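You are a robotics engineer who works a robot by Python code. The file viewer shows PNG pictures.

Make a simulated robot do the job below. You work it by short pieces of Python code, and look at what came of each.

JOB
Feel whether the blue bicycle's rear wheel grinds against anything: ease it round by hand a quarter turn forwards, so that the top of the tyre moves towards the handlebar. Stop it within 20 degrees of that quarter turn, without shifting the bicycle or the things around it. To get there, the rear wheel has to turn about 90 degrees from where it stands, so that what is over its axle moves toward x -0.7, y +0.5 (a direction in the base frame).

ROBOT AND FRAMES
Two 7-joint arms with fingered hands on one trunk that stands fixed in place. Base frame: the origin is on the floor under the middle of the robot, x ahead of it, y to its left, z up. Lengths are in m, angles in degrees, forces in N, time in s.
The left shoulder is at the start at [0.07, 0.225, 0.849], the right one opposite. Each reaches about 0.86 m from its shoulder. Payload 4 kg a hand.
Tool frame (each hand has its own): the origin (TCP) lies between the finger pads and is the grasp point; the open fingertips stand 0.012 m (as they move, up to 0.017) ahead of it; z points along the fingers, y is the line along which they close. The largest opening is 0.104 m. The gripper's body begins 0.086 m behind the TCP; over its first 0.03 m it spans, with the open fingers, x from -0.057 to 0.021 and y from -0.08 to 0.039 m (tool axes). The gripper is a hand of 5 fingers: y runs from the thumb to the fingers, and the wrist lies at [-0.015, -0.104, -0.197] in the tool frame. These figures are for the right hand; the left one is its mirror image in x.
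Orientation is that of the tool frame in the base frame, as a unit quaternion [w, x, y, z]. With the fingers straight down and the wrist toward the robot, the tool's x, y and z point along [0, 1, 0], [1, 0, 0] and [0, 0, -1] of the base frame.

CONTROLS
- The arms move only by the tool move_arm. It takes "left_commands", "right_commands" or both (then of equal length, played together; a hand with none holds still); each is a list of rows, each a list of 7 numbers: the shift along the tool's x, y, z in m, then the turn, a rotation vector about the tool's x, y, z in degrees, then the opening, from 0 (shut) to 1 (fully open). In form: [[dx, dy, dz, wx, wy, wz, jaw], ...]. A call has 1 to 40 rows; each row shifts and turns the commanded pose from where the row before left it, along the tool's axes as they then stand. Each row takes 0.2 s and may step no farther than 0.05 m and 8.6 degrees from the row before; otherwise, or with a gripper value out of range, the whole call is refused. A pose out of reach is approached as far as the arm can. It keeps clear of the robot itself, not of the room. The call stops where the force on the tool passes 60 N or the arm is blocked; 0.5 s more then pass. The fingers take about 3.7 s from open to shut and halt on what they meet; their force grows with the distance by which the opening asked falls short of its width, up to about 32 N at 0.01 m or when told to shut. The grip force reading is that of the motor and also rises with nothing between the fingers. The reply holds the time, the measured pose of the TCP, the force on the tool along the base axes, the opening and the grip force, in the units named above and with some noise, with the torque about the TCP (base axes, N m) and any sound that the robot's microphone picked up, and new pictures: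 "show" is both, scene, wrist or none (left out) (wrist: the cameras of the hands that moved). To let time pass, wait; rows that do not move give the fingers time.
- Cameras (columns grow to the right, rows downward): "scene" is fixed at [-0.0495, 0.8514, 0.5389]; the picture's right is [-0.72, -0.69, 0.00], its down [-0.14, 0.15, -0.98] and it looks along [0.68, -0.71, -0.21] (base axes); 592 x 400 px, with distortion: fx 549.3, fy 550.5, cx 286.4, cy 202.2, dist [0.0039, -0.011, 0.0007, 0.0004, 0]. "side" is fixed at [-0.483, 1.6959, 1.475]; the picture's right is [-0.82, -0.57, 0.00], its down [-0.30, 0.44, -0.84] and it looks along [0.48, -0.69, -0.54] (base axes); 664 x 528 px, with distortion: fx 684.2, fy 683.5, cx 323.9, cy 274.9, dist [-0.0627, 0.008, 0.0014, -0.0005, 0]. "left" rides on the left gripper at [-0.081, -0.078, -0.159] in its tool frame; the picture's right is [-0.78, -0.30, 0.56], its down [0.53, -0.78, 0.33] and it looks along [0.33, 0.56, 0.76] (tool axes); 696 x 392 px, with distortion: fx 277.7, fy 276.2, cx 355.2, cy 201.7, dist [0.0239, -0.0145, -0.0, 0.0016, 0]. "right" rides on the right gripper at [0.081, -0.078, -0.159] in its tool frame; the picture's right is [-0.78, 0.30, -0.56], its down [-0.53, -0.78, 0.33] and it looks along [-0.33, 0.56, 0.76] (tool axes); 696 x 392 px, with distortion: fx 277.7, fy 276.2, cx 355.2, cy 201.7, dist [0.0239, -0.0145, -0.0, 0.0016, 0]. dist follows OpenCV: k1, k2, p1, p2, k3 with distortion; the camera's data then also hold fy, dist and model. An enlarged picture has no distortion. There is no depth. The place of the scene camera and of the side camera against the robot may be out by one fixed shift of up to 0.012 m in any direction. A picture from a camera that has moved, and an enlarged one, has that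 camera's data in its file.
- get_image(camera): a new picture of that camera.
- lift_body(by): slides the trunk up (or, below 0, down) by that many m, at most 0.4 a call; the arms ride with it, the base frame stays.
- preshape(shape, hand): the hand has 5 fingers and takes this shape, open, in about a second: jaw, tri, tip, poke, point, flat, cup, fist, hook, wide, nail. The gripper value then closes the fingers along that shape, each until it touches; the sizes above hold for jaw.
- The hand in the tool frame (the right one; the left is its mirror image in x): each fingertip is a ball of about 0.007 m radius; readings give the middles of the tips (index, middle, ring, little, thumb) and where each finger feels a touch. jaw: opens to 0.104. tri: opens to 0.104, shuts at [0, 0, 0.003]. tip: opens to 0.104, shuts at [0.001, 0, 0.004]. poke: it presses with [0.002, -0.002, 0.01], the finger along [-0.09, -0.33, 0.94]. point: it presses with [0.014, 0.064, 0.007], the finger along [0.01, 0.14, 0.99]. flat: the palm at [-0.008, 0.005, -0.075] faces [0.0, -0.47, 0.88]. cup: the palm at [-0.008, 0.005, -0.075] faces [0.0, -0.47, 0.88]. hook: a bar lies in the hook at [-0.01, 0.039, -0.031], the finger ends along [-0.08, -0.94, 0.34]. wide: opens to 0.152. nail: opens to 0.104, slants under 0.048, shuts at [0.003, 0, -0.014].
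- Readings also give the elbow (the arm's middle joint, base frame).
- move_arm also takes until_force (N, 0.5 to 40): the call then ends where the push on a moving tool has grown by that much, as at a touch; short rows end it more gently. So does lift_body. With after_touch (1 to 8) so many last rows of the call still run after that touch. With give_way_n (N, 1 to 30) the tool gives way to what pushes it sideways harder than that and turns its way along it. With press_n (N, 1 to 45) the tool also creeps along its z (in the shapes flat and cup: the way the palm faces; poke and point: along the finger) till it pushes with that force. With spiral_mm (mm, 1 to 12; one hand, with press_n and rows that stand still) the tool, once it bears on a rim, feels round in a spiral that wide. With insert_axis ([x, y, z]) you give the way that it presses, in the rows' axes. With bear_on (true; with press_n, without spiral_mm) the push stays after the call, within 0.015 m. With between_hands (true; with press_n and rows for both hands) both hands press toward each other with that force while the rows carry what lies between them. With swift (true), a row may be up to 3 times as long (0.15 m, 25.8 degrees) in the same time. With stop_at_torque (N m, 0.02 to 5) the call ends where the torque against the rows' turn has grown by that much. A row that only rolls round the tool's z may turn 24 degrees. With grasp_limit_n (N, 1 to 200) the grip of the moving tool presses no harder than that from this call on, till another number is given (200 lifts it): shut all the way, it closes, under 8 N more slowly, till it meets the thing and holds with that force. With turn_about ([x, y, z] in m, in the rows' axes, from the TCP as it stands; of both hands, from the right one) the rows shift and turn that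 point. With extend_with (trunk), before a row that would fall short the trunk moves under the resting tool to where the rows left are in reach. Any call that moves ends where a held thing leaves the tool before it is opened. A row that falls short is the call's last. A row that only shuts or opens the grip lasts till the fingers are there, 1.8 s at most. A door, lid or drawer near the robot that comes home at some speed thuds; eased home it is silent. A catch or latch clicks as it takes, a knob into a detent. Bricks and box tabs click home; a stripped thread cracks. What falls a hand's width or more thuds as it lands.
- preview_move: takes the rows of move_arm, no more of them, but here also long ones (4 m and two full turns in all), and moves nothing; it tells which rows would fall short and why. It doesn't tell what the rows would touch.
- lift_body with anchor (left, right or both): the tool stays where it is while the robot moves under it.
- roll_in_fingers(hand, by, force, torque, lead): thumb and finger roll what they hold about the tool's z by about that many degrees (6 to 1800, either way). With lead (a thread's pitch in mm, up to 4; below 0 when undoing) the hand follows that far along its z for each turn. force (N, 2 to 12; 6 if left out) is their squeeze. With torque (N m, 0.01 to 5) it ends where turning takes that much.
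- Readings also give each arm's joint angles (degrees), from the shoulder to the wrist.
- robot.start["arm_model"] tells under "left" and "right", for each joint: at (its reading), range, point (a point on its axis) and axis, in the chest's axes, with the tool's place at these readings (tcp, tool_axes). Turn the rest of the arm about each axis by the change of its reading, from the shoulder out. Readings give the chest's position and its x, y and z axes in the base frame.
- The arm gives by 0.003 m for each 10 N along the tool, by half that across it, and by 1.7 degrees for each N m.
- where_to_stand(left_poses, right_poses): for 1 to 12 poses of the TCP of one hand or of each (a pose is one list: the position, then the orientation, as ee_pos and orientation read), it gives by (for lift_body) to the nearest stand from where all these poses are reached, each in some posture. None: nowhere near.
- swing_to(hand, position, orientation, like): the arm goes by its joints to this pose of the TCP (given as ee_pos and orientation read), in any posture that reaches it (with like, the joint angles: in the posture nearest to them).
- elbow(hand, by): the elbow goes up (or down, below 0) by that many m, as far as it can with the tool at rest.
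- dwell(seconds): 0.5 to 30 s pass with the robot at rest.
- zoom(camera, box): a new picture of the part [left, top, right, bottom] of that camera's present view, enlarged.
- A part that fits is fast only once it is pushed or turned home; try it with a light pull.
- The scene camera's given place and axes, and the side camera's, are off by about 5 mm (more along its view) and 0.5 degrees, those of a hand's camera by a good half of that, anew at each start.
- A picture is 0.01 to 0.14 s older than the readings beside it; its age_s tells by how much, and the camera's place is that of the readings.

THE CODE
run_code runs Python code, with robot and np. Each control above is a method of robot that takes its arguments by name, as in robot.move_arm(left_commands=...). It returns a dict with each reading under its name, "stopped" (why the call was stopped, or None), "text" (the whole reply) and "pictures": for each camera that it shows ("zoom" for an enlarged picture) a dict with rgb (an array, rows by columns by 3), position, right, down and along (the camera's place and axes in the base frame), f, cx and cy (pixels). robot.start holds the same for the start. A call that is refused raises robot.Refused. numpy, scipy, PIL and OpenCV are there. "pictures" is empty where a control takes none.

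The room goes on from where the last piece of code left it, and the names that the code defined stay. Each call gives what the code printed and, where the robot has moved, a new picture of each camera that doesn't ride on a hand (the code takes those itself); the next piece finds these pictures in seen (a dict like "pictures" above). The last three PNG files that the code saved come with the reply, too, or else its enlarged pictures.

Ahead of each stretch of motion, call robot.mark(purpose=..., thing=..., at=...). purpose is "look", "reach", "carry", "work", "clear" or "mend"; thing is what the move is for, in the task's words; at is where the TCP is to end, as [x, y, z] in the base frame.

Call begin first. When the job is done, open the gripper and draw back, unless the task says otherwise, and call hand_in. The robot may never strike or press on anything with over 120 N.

Request:
begin()

```text
The code runs in /workdir/runs/start0.
time_s: 0.0
left_ee_pos: [0.3461, 0.4316, 0.4753]
left_orientation: [0.0, 0.707, 0.708, 0.0]
left_force: [0.0, 0.5, 1.0]
left_wrist_torque: [0.0, -0.02, -0.02]
left_gripper_width: 0.1039
left_grip_force: 0.0
left_shape: jaw
left_fingertips: [[-0.0061, 0.0578, 0.0031], [0.0107, 0.0595, 0.0037], [0.0282, 0.0602, 0.0], [0.0435, 0.0567, -0.0186], [0.0004, -0.0582, 0.0021]]
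left_joint angles: [-54.3, 57.7, 31.6, 125.2, 46.2, -44.7, 21.6]
left_elbow: [-0.0552, 0.5107, 0.7357]
right_ee_pos: [0.3664, 0.0684, 0.4826]
right_orientation: [0.0, 0.706, 0.708, -0.001]
right_force: [-0.6, -0.2, -0.3]
right_wrist_torque: [-0.03, -0.01, -0.02]
right_gripper_width: 0.1038
right_grip_force: 0.1
right_shape: jaw
right_fingertips: [[0.0058, 0.0578, 0.0025], [-0.0113, 0.0595, 0.0047], [-0.0273, 0.0587, 0.0004], [-0.0428, 0.0576, -0.0193], [0.0009, -0.0587, 0.0023]]
right_joint angles: [5.9, -6.3, -55.8, 115.1, -29.1, -99.8, 45.0]
right_elbow: [0.1153, -0.1715, 0.5278]
trunk travel left (down, up): [-0.344, 0.596]
chest position: [-0.0004, 0.0005, 0.8496]
chest axes: [[1.0, 0.0002, -0.0001], [-0.0002, 1.0, -0.0002], [0.0001, 0.0002, 1.0]]
at 0 s; pictures: scene, side
```

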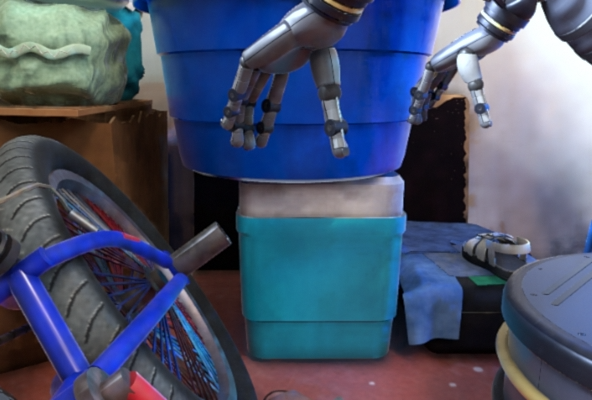

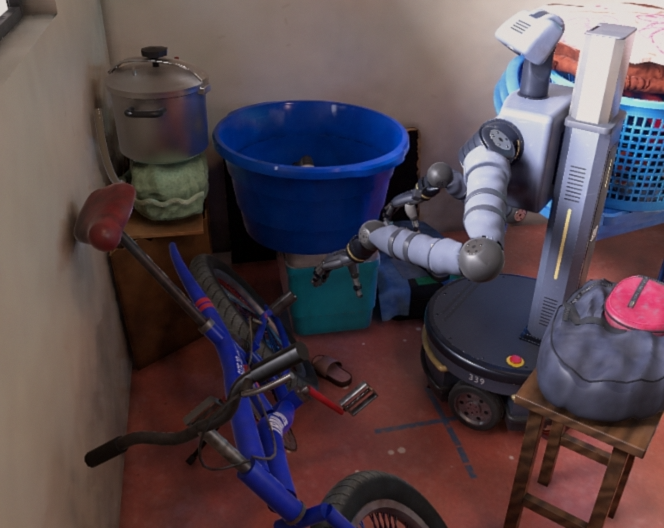

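```python
from PIL import Image
import cv2
print(robot.start.keys())
print(robot.start['arm_model'])
def save(p,name,scale=1):
    im=Image.fromarray(np.asarray(p['rgb']).astype(np.uint8))
    if scale!=1: im=im.resize((int(im.width*scale),int(im.height*scale)),Image.LANCZOS)
    im.save(name)
P={}
for c in ['scene','side','left','right']:
    r=robot.get_image(camera=c)
    P[c]=r['pictures'][c]
    print(c,{k:v for k,v in P[c].items() if k!='rgb'})
save(P['left'],'left.png',2);save(P['right'],'right.png',2);save(P['scene'],'scene.png',2)
```

```text
dict_keys(['stopped', 'text', 'time_s', 'left_ee_pos', 'left_orientation', 'left_force', 'left_wrist_torque', 'left_gripper_width', 'left_grip_force', 'left_shape', 'left_fingertips', 'left_joint angles', 'left_elbow', 'right_ee_pos', 'right_orientation', 'right_force', 'right_wrist_torque', 'right_gripper_width', 'right_grip_force', 'right_shape', 'right_fingertips', 'right_joint angles', 'right_elbow', 'trunk travel left (down, up)', 'chest position', 'chest axes', 'pictures', 'arm_model'])
{'left': {'at': [-54.31, 57.72, 31.61, 125.19, 46.22, -44.68, 21.57], 'range': [[-66.0, 170.0], [-23.0, 147.0], [-147.0, 147.0], [2.0, 144.0], [-164.0, 164.0], [-115.0, 115.0], [-172.0, 172.0]], 'point': [[0.07, 0.1548, 0.0001], [0.07, 0.2248, 0.0001], [0.027, 0.3085, -0.0307], [-0.056, 0.5094, -0.1113], [0.041, 0.5008, -0.1387], [0.2413, 0.4464, -0.1754], [0.2744, 0.4464, -0.2194]], 'axis': [[0.0, -1.0, -0.0002], [0.5835, 0.0002, -0.8121], [0.4337, -0.8455, 0.3114], [-0.2789, -0.4546, -0.8459], [-0.9501, 0.2585, 0.1744], [-0.2936, -0.93, -0.2213], [-0.6018, -0.0001, 0.7987]], 'slides': [False, False, False, False, False, False, False], 'tcp': [0.3457, 0.4314, -0.3727], 'tool_axes': [[0.0, 1.0, 0.0001], [1.0, 0.0, -0.0001], [-0.0001,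 0.0001, -1.0]]}, 'right': {'at': [5.92, -6.32, -55.8, 115.13, -29.11, -99.76, 45.02], 'range': [[-66.0, 170.0], [-23.0, 147.0], [-147.0, 147.0], [2.0, 144.0], [-164.0, 164.0], [-115.0, 115.0], [-172.0, 172.0]], 'point': [[0.07, -0.1552, 0.0], [0.07, -0.2252, 0.0], [0.0801, -0.2143, -0.0979], [0.1148, -0.1723, -0.3232], [0.1664, -0.0942, -0.2849], [0.2621, 0.0528, -0.168], [0.2952, 0.0529, -0.2119]], 'axis': [[0.0, -1.0, -0.0002], [-0.9947, 0.0, -0.1032], [0.1026, 0.1103, -0.9886], [0.8291, -0.5586, 0.0237], [0.4541, 0.6974, 0.5545], [0.5656, -0.7065, 0.4254], [0.6014, 0.0005, -0.7989]], 'slides': [False, False, False, False, False, False, False], 'tcp': [0.3664, 0.0679, -0.3653], 'tool_axes': [[-0.0008, 1.0, 0.0], [1.0, 0.0008, -0.0005], [-0.0005, 0.0, -1.0]]}}
scene {'position': array([-0.0495,  0.8514,  0.5389]), 'right': array([-0.7217, -0.6922,  0.    ]), 'down': array([-0.1423,  0.1483, -0.9787]), 'along': array([ 0.6774, -0.7063, -0.2055]), 'f': 549.3, 'cx': 286.4, 'cy': 202.2, 'fy': 550.5, 'dist': array([ 0.0039, -0.011 ,  0.0007,  0.0004,  0.    ]), 'model': 'radial', 'age_s': 0.093}
side {'position': array([-0.483 ,  1.6959,  1.475 ]), 'right': array([-0.8223, -0.5691,  0.    ]), 'down': array([-0.305 ,  0.4407, -0.8443]), 'along': array([ 0.4805, -0.6942, -0.5359]), 'f': 684.2, 'cx': 323.9, 'cy': 274.9, 'fy': 683.5, 'dist': array([-0.0627,  0.008 ,  0.0014, -0.0005,  0.    ]), 'model': 'radial', 'age_s': 0.051}
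left {'position': array([0.2668, 0.3492, 0.6344]), 'right': array([-0.2959, -0.7769, -0.5558]), 'down': array([-0.778 ,  0.5336, -0.3317]), 'along': array([ 0.5543,  0.3342, -0.7622]), 'f': 277.7, 'cx': 355.2, 'cy': 201.7, 'fy': 276.2, 'dist': array([ 0.0239, -0.0145, -0.    ,  0.0016,  0.    ]), 'model': 'radial', 'age_s': 0.042}
right {'position': array([0.2899, 0.1486, 0.6425]), 'right': array([ 0.2966, -0.7745,  0.5587]), 'down': array([-0.776 , -0.5365, -0.3317]), 'along': array([ 0.5567, -0.3351, -0.7601]), 'f': 277.7, 'cx': 355.2, 'cy': 201.7, 'fy': 276.2, 'dist': array([ 0.0239, -0.0145, -0.    ,  0.0016,  0.    ]), 'model': 'radial', 'age_s': 0.023}
at 0 s; pictures: left.png, right.png, scene.png
```

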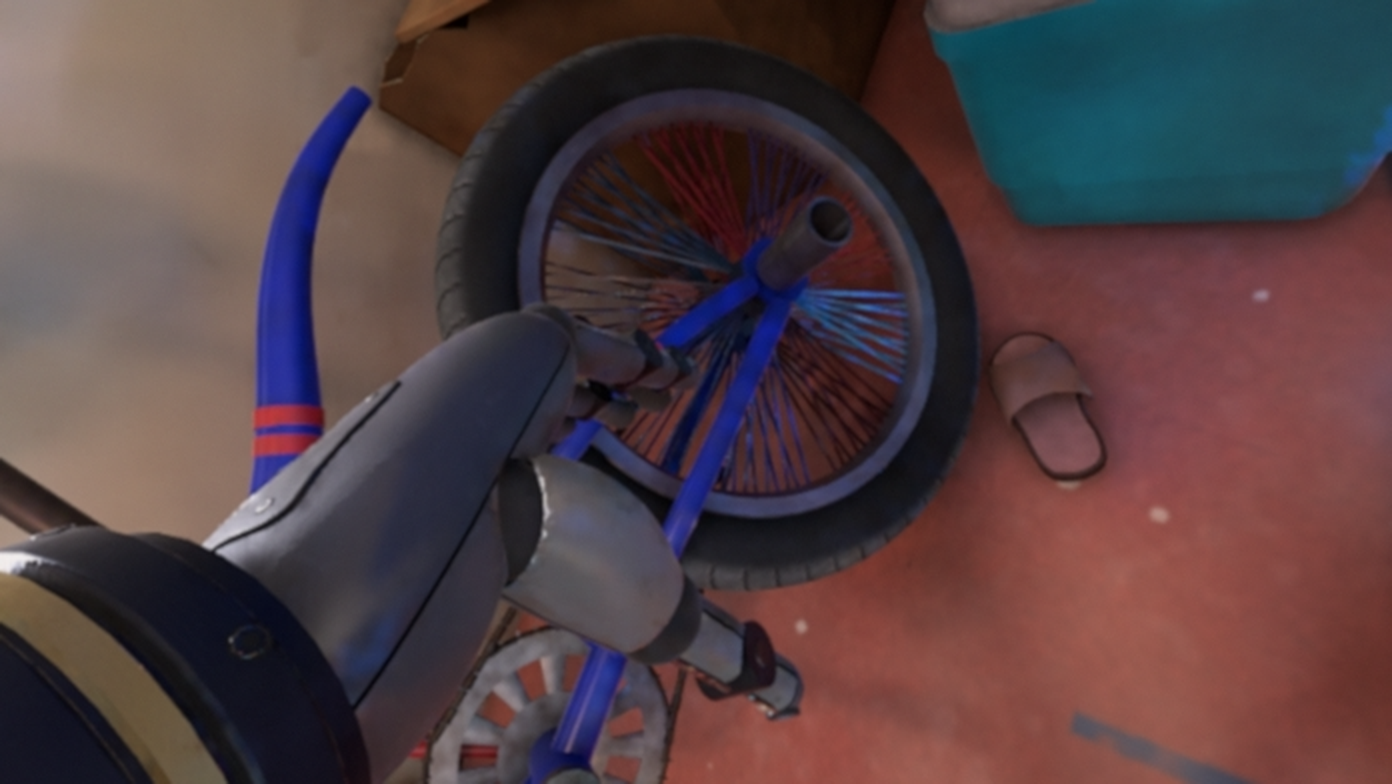

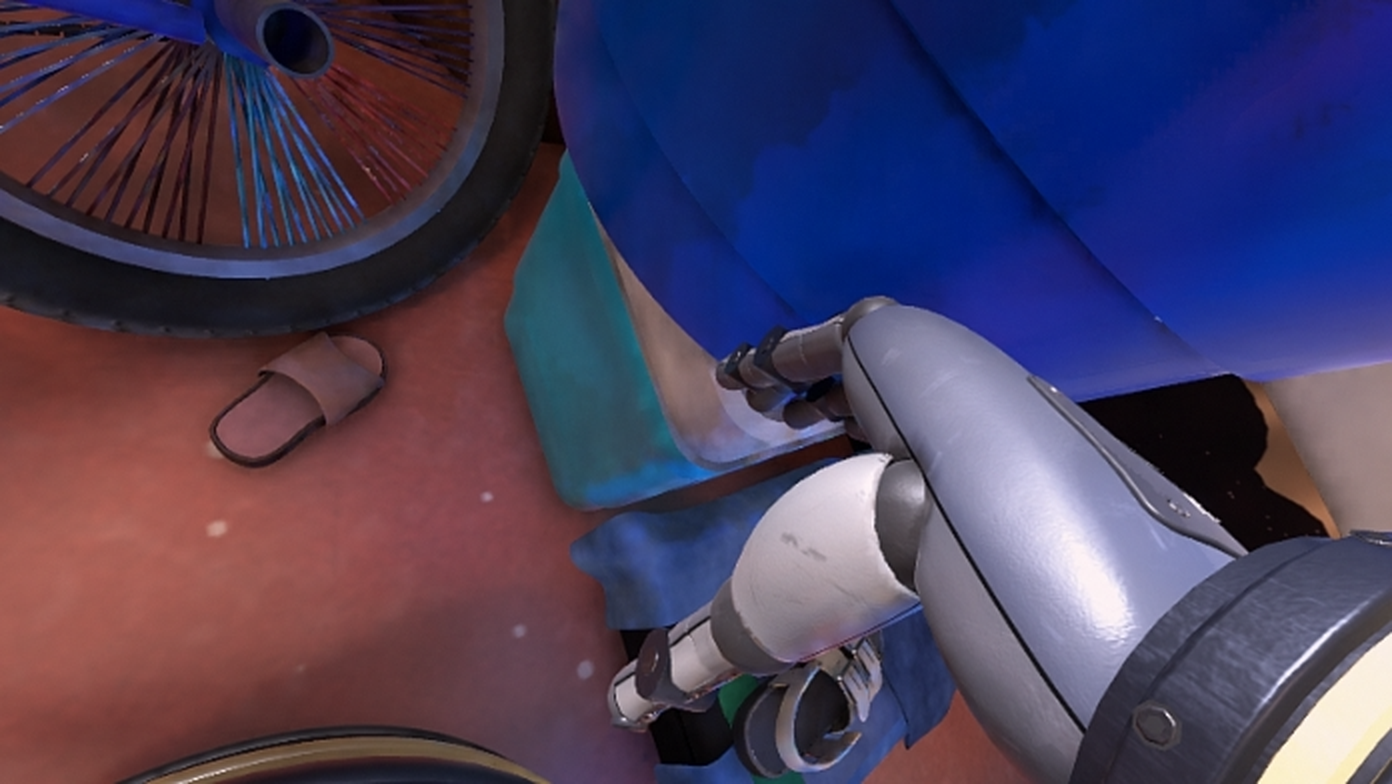

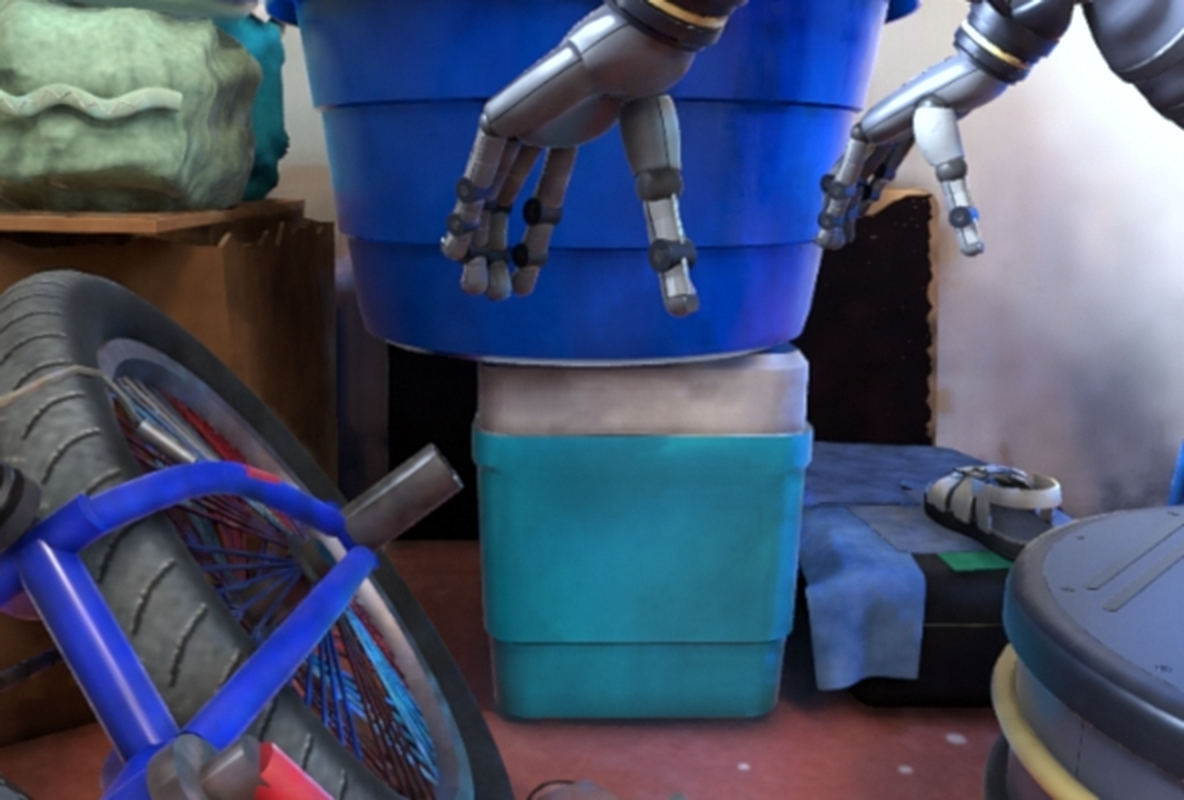

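```python
Z={}
Z['side']=robot.zoom(camera='side',box=[150,220,350,420])['pictures']['zoom']
Z['left']=robot.zoom(camera='left',box=[200,0,510,310])['pictures']['zoom']
Z['scene']=robot.zoom(camera='scene',box=[0,110,290,400])['pictures']['zoom']
for c in Z:
    print(c,Z[c]['rgb'].shape,{k:v for k,v in Z[c].items() if k!='rgb'})
    save(Z[c],'z_'+c+'.png')
```

```text
side (524, 664, 3) {'position': array([-0.483 ,  1.6959,  1.475 ]), 'right': array([-0.8223, -0.5691,  0.    ]), 'down': array([-0.305 ,  0.4407, -0.8443]), 'along': array([ 0.4805, -0.6942, -0.5359]), 'f': 1779.2, 'cx': 525.4, 'cy': 143.7, 'age_s': 0.051}
left (390, 696, 3) {'position': array([0.2668, 0.3492, 0.6344]), 'right': array([-0.2959, -0.7769, -0.5558]), 'down': array([-0.778 ,  0.5336, -0.3317]), 'along': array([ 0.5543,  0.3342, -0.7622]), 'f': 349.3, 'cx': 348.6, 'cy': 252.9, 'age_s': 0.042}
scene (399, 592, 3) {'position': array([-0.0495,  0.8514,  0.5389]), 'right': array([-0.7217, -0.6922,  0.    ]), 'down': array([-0.1423,  0.1483, -0.9787]), 'along': array([ 0.6774, -0.7063, -0.2055]), 'f': 757.2, 'cx': 425.2, 'cy': 126.9, 'age_s': 0.093}
at 0 s; pictures: z_side.png, z_left.png, z_scene.png
```

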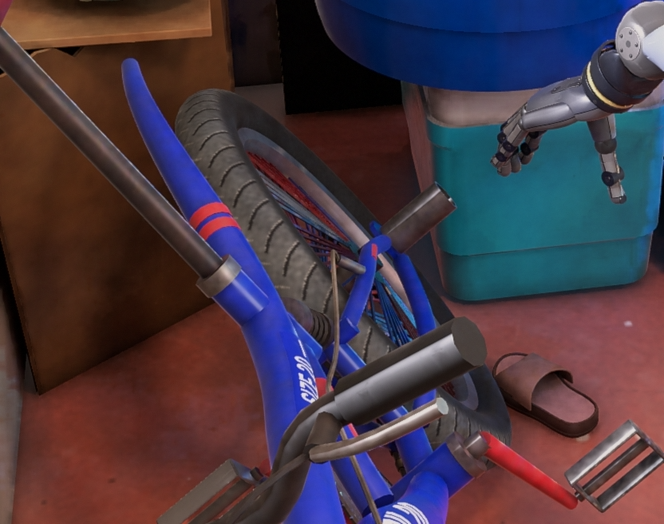

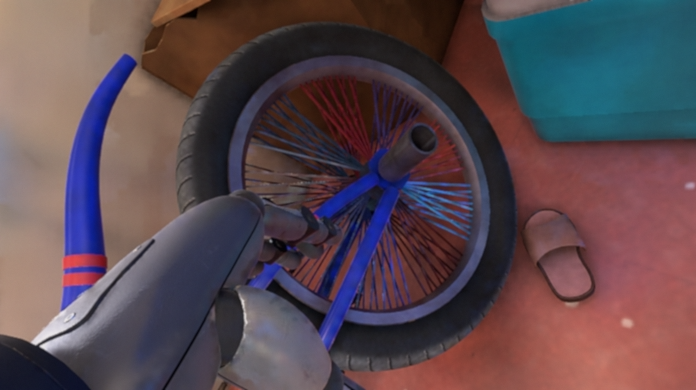

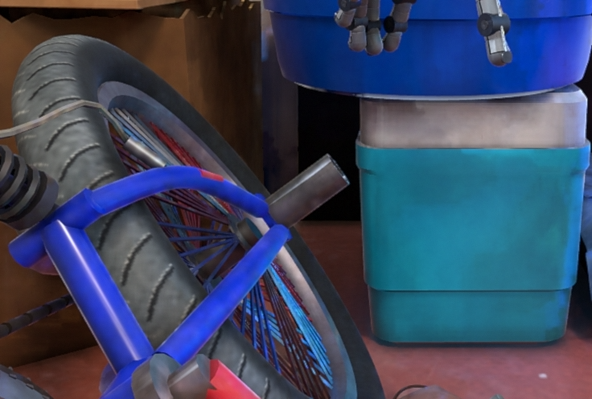

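```python
def ray(p,u,v):
    if 'dist' in p:
        K=np.array([[p['f'],0,p['cx']],[0,p.get('fy',p['f']),p['cy']],[0,0,1]])
        xy=cv2.undistortPoints(np.array([[[u,v]]],float),K,np.array(p['dist'],float))[0,0]
    else:
        xy=np.array([(u-p['cx'])/p['f'],(v-p['cy'])/p.get('fy',p['f'])])
    d=xy[0]*np.array(p['right'])+xy[1]*np.array(p['down'])+np.array(p['along'])
    return np.array(p['position']),d/np.linalg.norm(d)
def proj(p,X):
    X=np.atleast_2d(X)-np.array(p['position'])
    c=np.stack([X@p['right'],X@p['down'],X@p['along']],1)
    K=np.array([[p['f'],0,p['cx']],[0,p.get('fy',p['f']),p['cy']],[0,0,1]])
    uv,_=cv2.projectPoints(c.reshape(-1,1,3),np.zeros(3),np.zeros(3),K,np.array(p.get('dist',np.zeros(5)),float))
    return uv.reshape(-1,2)
def tri(rs):
    A=np.zeros((3,3));b=np.zeros(3)
    for o,d in rs:
        M=np.eye(3)-np.outer(d,d);A+=M;b+=M@o
    x=np.linalg.solve(A,b)
    return x,[float(np.linalg.norm(np.cross(x-o,d))) for o,d in rs]
def h(u): return (u+0.5)/2-0.5
peg=tri([ray(P['left'],h(829),h(220)),ray(P['right'],h(295),h(40)),ray(P['scene'],h(447),h(466)),ray(Z['side'],445,196)])
print(peg)
fend=tri([ray(P['left'],h(360),h(95)),ray(Z['side'],131,61)])
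print(fend)
def grid(p,name,scale=2,step=50):
    im=np.asarray(p['rgb']).astype(np.float32)/255
    im=(np.clip(im**0.7,0,1)*255).astype(np.uint8)
    im=cv2.resize(im,None,fx=scale,fy=scale,interpolation=cv2.INTER_CUBIC)
    Image.fromarray(im).save(name)
Z['l1']=robot.zoom(camera='left',box=[200,0,510,175])['pictures']['zoom']
Z['l2']=robot.zoom(camera='left',box=[200,135,510,310])['pictures']['zoom']
Z['s1']=robot.zoom(camera='side',box=[165,235,325,362])['pictures']['zoom']
for k in ['l1','l2','s1']: grid(Z[k],k+'.png')
```

```text
(array([0.56683927, 0.34557786, 0.32440359]), [0.0015418939926647912, 0.002274980895769838, 0.0018671928643688186, 0.004621814060709866])
(array([0.79518252, 0.58488543, 0.53393674]), [0.0029693100936231545, 0.0029693100936230383])
at 0 s; pictures: l1.png, l2.png, s1.png
```

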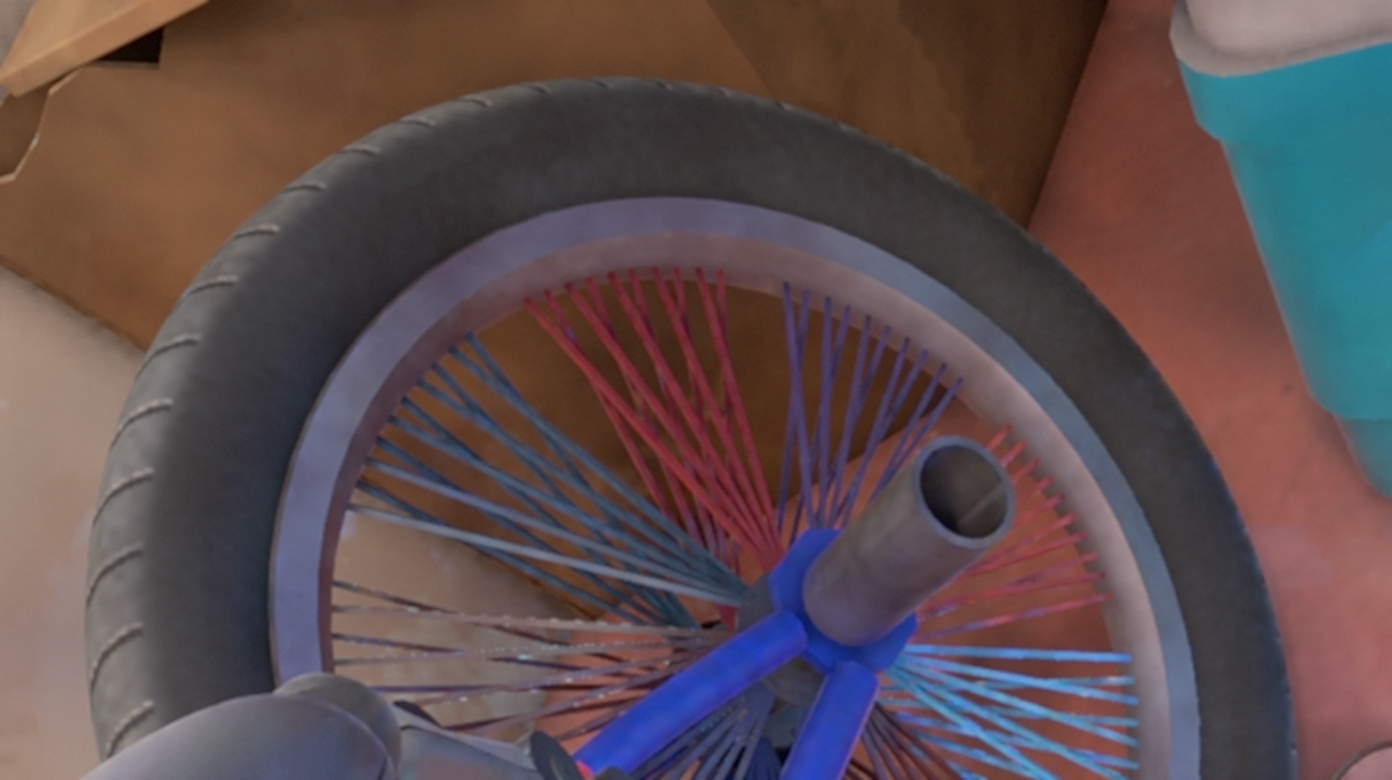

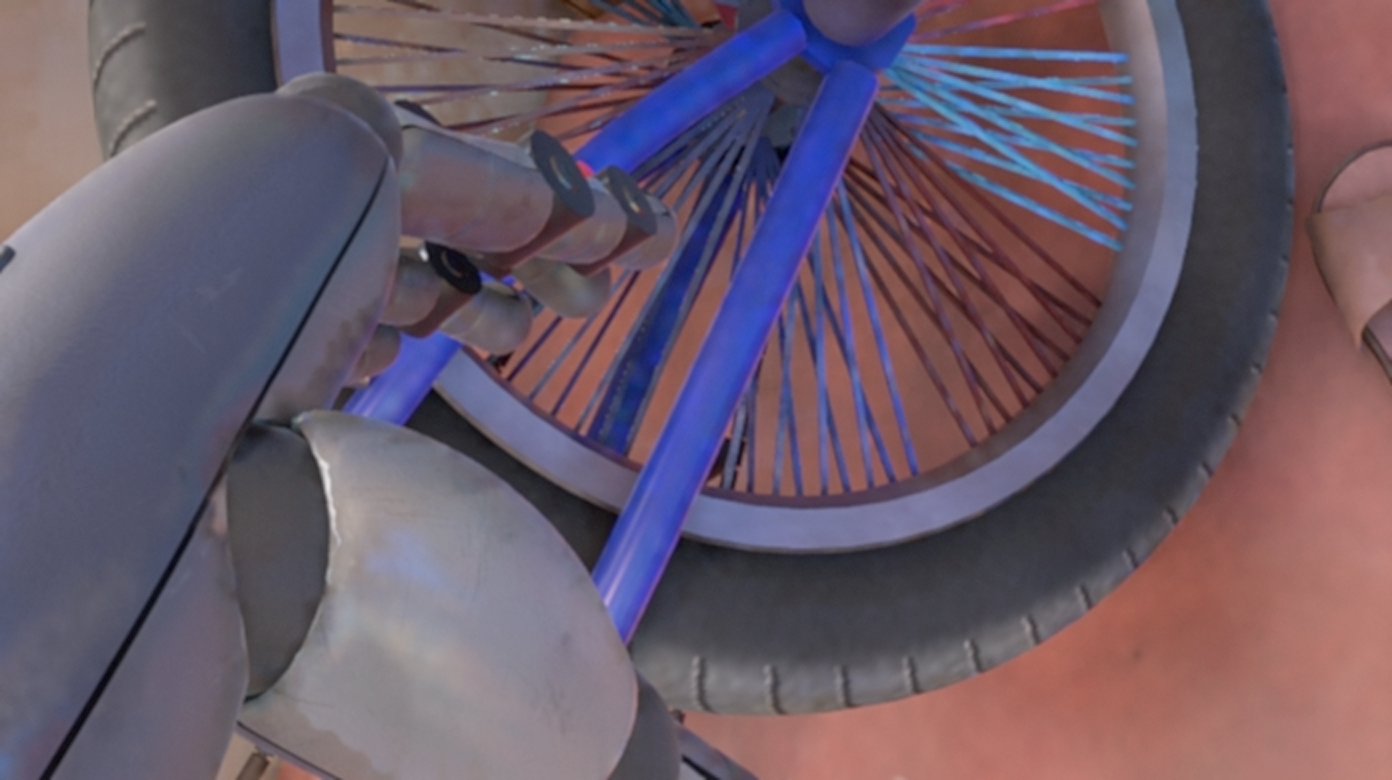

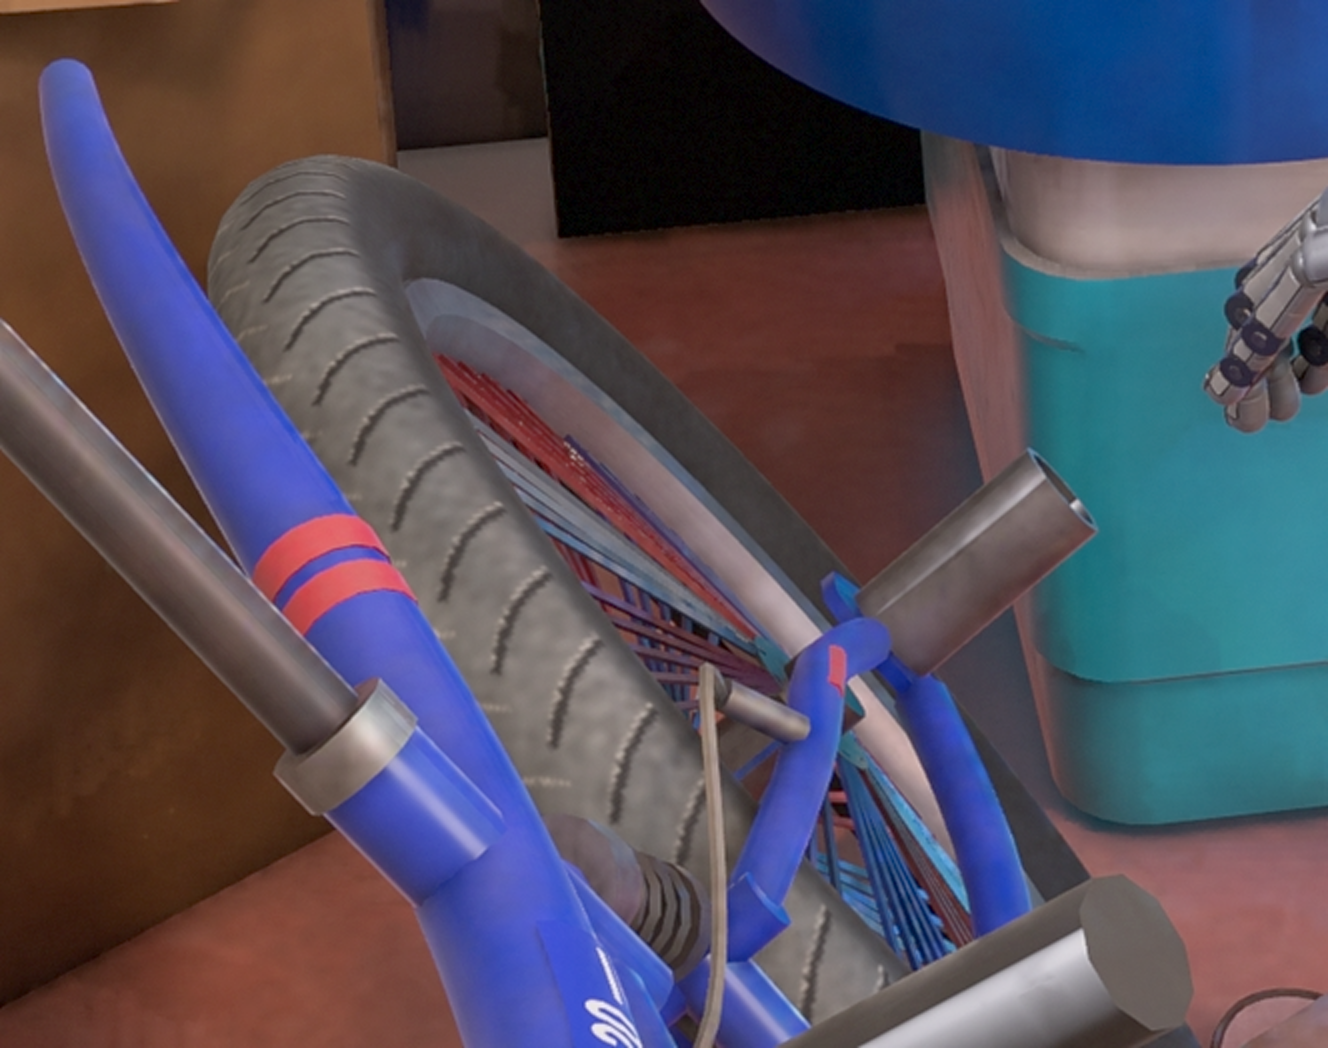

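```python
from scipy.optimize import least_squares
from scipy.spatial.transform import Rotation as Rot
rim=[]
for u,v in [(270,600),(290,460),(345,352),(440,264),(550,212),(670,196),(800,217),(920,272),(1030,355),(1120,470),(1180,600),(1199,720)]: rim.append(ray(Z['l1'],h(u),h(v)))
for u,v in [(1197,170),(1160,325),(1080,443),(960,522),(830,553),(720,545),(560,487),(470,422)]: rim.append(ray(Z['l2'],h(u),h(v)))
for u,v in [(2,216),(100,257),(200,276),(300,274),(380,247),(450,185),(490,110),(503,30)]: rim.append(ray(P['right'],h(u),h(v)))
for u,v in [(430,279),(500,312),(600,392),(700,488),(800,595)]: rim.append(ray(Z['s1'],h(u),h(v)))
for u,v in [(118,338),(180,368),(250,432),(400,606),(450,700),(475,780)]: rim.append(ray(P['scene'],h(u),h(v)))
sil=[]
for u,v in [(86,620),(110,440),(190,285),(320,163),(470,94),(620,77),(780,102),(930,165),(1060,260),(1180,405),(1260,570),(1294,730)]: sil.append(ray(Z['l1'],h(u),h(v)))
for u,v in [(1294,200),(1260,380),(1170,535),(1040,643),(900,699),(760,714)]: sil.append(ray(Z['l2'],h(u),h(v)))
for u,v in [(2,306),(100,328),(220,337),(400,300),(480,240),(535,150)]: sil.append(ray(P['right'],h(u),h(v)))
for u,v in [(209,270),(245,190),(325,154),(420,183),(550,272),(700,412),(820,540),(1060,835)]: sil.append(ray(Z['s1'],h(u),h(v)))
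for u,v in [(2,292),(65,270),(150,302),(250,388),(320,468),(430,610),(490,720)]: sil.append(ray(P['scene'],h(u),h(v)))
def frame(az,el):
    n=np.array([np.cos(el)*np.cos(az),np.cos(el)*np.sin(az),np.sin(el)]) # toward robot/up
    up=np.array([0,0,1.])-n[2]*n;up/=np.linalg.norm(up)
    f=np.cross(n,up)
    return n,up,f
th=np.linspace(0,2*np.pi,2880,endpoint=False)
def mind(C,R,up,f,r):
    pts=C+R*(np.outer(np.cos(th),up)+np.outer(np.sin(th),f))
    return np.linalg.norm(np.cross(pts-r[0],r[1]),axis=1).min()
def res(x):
    C=x[:3];n,up,f=frame(x[3],x[4]);Rr,w,R,r,L=x[5:10]
    out=[mind(C+w*n,Rr,up,f,q) for q in rim]+[mind(C,R,up,f,q)-r for q in sil]
    out+=list(C+L*n-peg[0])
    return np.array(out)
x0=[0.64,0.45,0.22,np.radians(-125),np.radians(33),0.2,0.015,0.23,0.03,0.16]
s=least_squares(res,x0,loss='soft_l1',f_scale=0.003,diff_step=1e-3)
print(s.x,np.degrees(s.x[3:5]),np.round(s.fun*1000,1))
C=s.x[:3];n,up,fw=frame(s.x[3],s.x[4]);Rr,w,Rt,rt,L=s.x[5:10]
print(n,up,fw)
def W(a,R,off=0):
    a=np.radians(a);return C+R*(np.cos(a)*up+np.sin(a)*fw)+off*n
def overlay(p,name,scale=2,extra=None):
    im=cv2.resize(np.asarray(p['rgb']).astype(np.uint8),None,fx=scale,fy=scale,interpolation=cv2.INTER_CUBIC).copy()
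    def pt(X):
        uv=(proj(p,X)[0]+0.5)*scale-0.5;return tuple(int(round(np.clip(t,-5000,5000))) for t in uv)
    for a in range(-180,180,5):
        cv2.circle(im,pt(W(a,Rr,w)),1,(0,255,0),-1)
        cv2.circle(im,pt(W(a,Rt+rt)),1,(255,255,0),-1)
        if a%30==0: cv2.putText(im,str(a),pt(W(a,Rr,w)),0,0.5,(255,255,255),1)
    if extra is not None:
        for X in extra: cv2.circle(im,pt(X),3,(255,0,255),-1)
    Image.fromarray(im).save(name)
overlay(P['left'],'o1.png');overlay(P['scene'],'o2.png');overlay(P['side'],'o3.png')
for a in range(-180,180,15): print(a,np.round(W(a,Rt),3))
```

```text
[ 0.63428983  0.44640326  0.24071829 -2.15910074  0.61349742  0.20955967
  0.01791159  0.23621493  0.03560611  0.14740686] [-123.70736019   35.1508129 ] [ 1.   0.4  0.4  1.3  0.7  0.1  0.2  0.2  0.7  0.5  1.1  0.2  0.1  0.8
  0.3  0.1  1.   0.8  1.3  0.7  1.9  0.3  0.2  0.9  0.9  4.5  1.4  2.6
  1.5  0.8  0.9  1.2  1.3  4.7  0.9  1.2  6.3  3.3  0.8 -1.9 -0.9 -1.1
 -1.1  0.  -0.  -0.1  0.2  0.2 -1.  -1.3 -1.1 -0.5 -0.3 -0.3 -0.6 -0.7
 -0.9  0.1 -0.3 -0.2  2.6  1.9  2.3 -0.1  0.   0.1 -2.  -1.6 -2.  -2.3
 -2.6  6.9  5.7  3.2  2.3  0.8  4.5  1.9  0.6  0.6  1.2]
[-0.45375007 -0.68018023  0.5757306 ] [0.31950244 0.47894041 0.81763945] [-8.31882840e-01  5.54951295e-01  2.77555756e-17]
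-180 [0.559 0.333 0.048]
-165 [0.612 0.303 0.054]
-150 [0.667 0.283 0.073]
-135 [0.72  0.274 0.104]
-120 [0.767 0.276 0.144]
-105 [0.805 0.291 0.191]
-90 [0.831 0.315 0.241]
-75 [0.844 0.349 0.291]
-60 [0.842 0.389 0.337]
-45 [0.827 0.434 0.377]
-30 [0.798 0.479 0.408]
-15 [0.758 0.522 0.427]
0 [0.71  0.56  0.434]
15 [0.656 0.59  0.427]
30 [0.601 0.61  0.408]
45 [0.549 0.619 0.377]
60 [0.502 0.616 0.337]
75 [0.464 0.602 0.291]
90 [0.438 0.577 0.241]
105 [0.425 0.544 0.191]
120 [0.426 0.503 0.144]
135 [0.442 0.459 0.104]
150 [0.471 0.414 0.073]
165 [0.511 0.371 0.054]
at 0 s; pictures: o1.png, o2.png, o3.png
```

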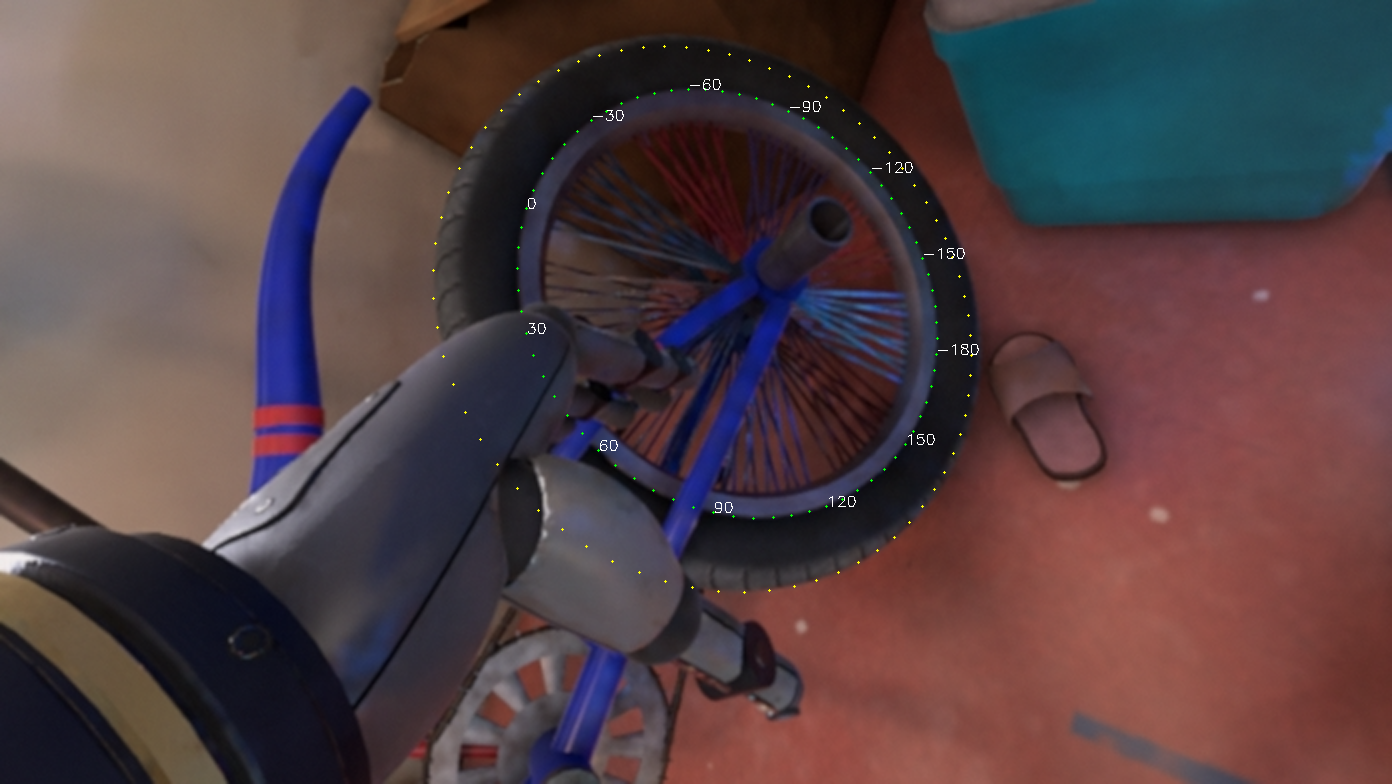

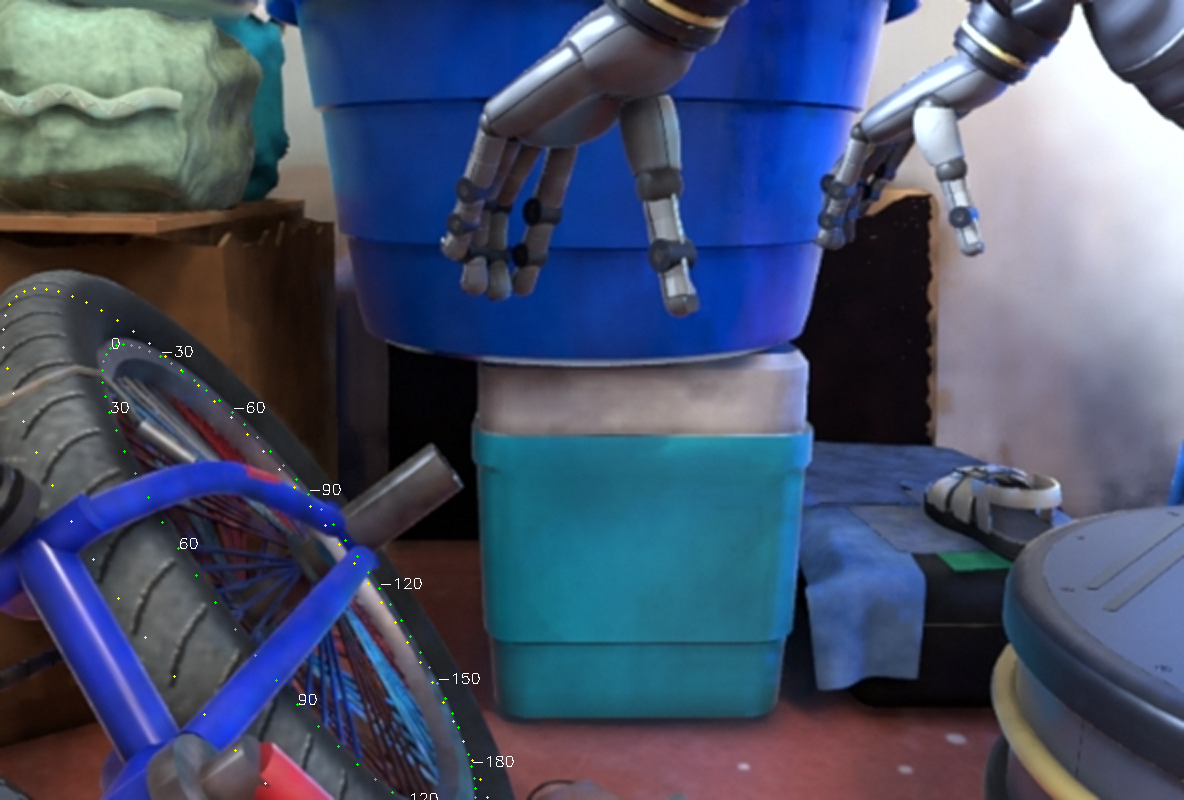

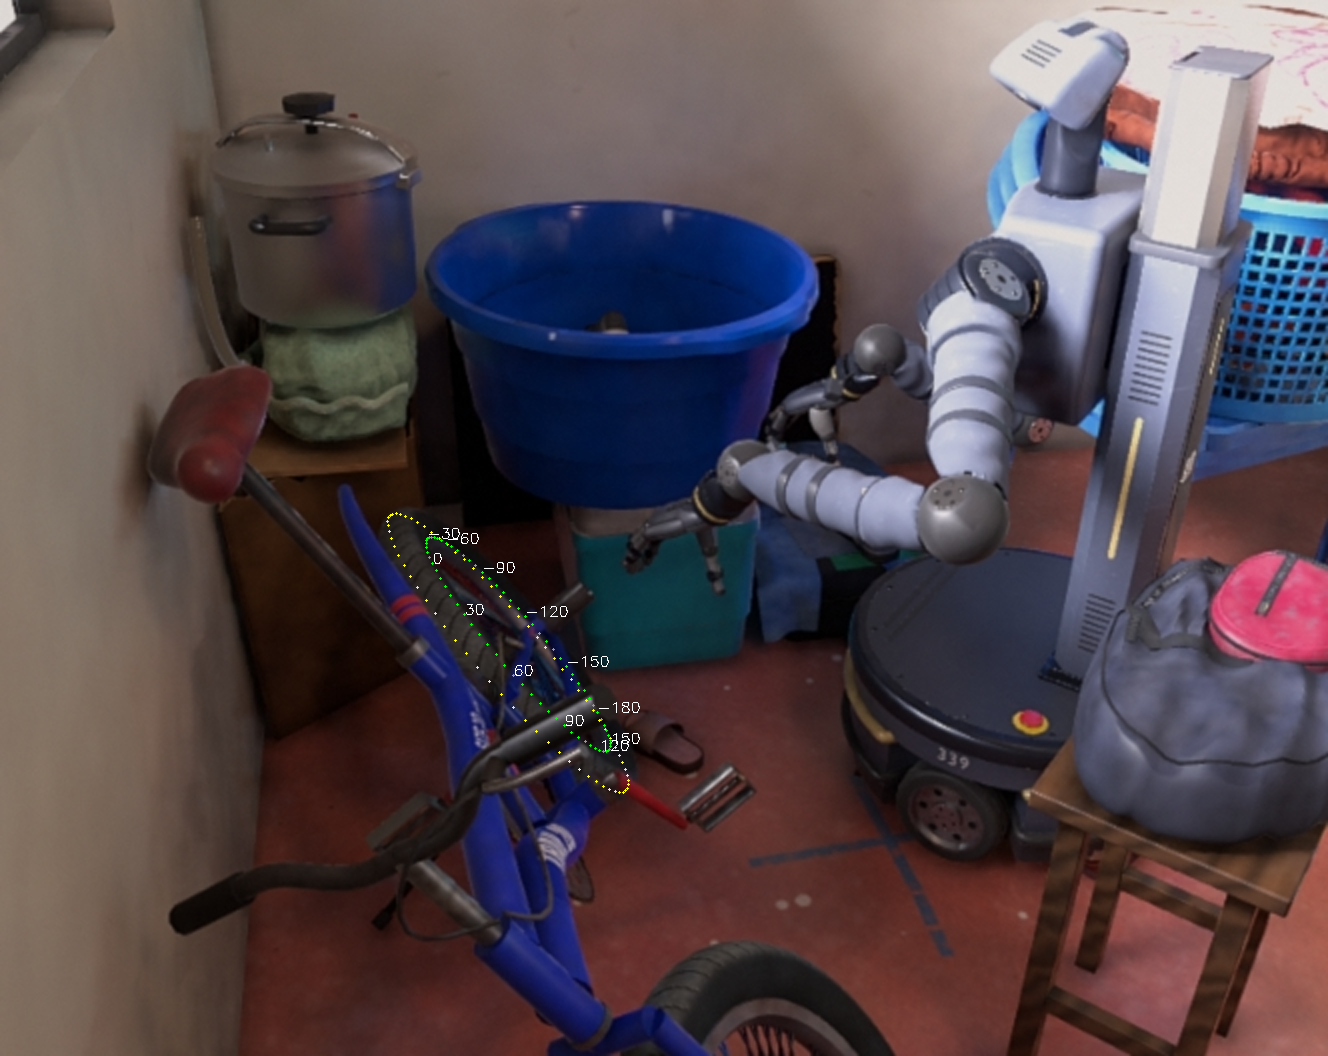

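```python
def wc(X):
    d=np.array(X)-C;return np.round([np.degrees(np.arctan2(d@fw,d@up)),np.hypot(d@fw,d@up),d@n],3)
boss=tri([ray(Z['s1'],h(716),h(688)),ray(P['scene'],h(143),h(428))]);print('boss',boss,wc(boss[0]))
red=tri([ray(Z['s1'],h(837),h(665)),ray(P['scene'],h(262),h(474))]);print('red',red,wc(red[0]))
cab=tri([ray(Z['s1'],h(708),h(668)),ray(P['scene'],h(100),h(373))]);print('cab',cab,wc(cab[0]))
st=tri([ray(Z['s1'],h(335),h(555)),ray(P['left'],h(289),h(430))]);print('fender stripe',st,wc(st[0]))
print('fender tip',wc(fend[0]))
# tub: cone fit from silhouettes
tsil=[ray(P['scene'],h(u),h(v)) for u,v in [(302,40),(314,100),(340,225),(360,315),(878,40),(864,105),(808,310)]]
tsil+=[ray(P['side'],h(u),h(v)) for u,v in [(456,335),(472,395),(490,455),(785,345),(772,400)]]
tsil+=[ray(P['right'],h(u),h(v)) for u,v in [(558,10)]]
zs=np.linspace(0.36,0.75,100)
def rt_(x):
    out=[]
    for o,d in tsil:
        t=np.linspace(0.1,3,6000);p=o+np.outer(t,d)
        m=(p[:,2]>0.3)&(p[:,2]<0.8)
        out.append((np.hypot(p[m,0]-x[0],p[m,1]-x[1])-(x[2]+x[3]*(p[m,2]-0.4))).min())
    return out
st_=least_squares(rt_,[0.75,-0.05,0.24,0.2],diff_step=1e-3,loss='soft_l1',f_scale=0.005);print(st_.x,np.round(st_.fun,3))
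tr=[ray(P['side'],h(u),h(v)) for u,v in [(427,275),(818,285),(610,201),(620,352),(480,222),(750,225),(480,325),(770,330)]]+[ray(P['scene'],h(268),h(5)),ray(P['scene'],h(920),h(3))]
def rr_(x): return [mind(np.array(x[:3]),x[3],np.array([1.,0,0]),np.array([0,1.,0]),q) for q in tr]
sr=least_squares(rr_,[st_.x[0],st_.x[1],0.65,0.33],diff_step=1e-3);print(sr.x,np.round(sr.fun,3))
Z['t']=robot.zoom(camera='scene',box=[0,120,190,280])['pictures']['zoom'];grid(Z['t'],'t.png')
Z['t2']=robot.zoom(camera='side',box=[340,120,620,420])['pictures']['zoom'];grid(Z['t2'],'t2.png')
```

```text
boss (array([0.51124691, 0.59848558, 0.40640429]), [0.0002425430075353321, 0.00024254300753556062]) [47.858  0.252  0.048]
red (array([0.5264999 , 0.5208407 , 0.36287096]), [9.580811146642757e-05, 9.580811146650992e-05]) [52.339  0.165  0.069]
cab (array([0.48596836, 0.62927933, 0.44318413]), [0.0003882904421169246, 0.0003882904421169632]) [47.544  0.305  0.059]
fender stripe (array([0.5558401 , 0.71343807, 0.50046166]), [0.005160402403690259, 0.005160402403690228]) [3.4105e+01 3.8100e-01 4.0000e-03]
fender tip [-9.058e+00  3.620e-01  2.000e-03]
[0.72797968 0.02036608 0.23112726 0.17934196] [-0.003 -0.002  0.     0.    -0.     0.001 -0.008  0.001  0.002  0.
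  0.001  0.003  0.   ]
[0.73751828 0.00285999 0.68726055 0.31641578] [0.004 0.003 0.007 0.005 0.009 0.007 0.003 0.008 0.    0.   ]
at 0 s; pictures: t.png, t2.png
```

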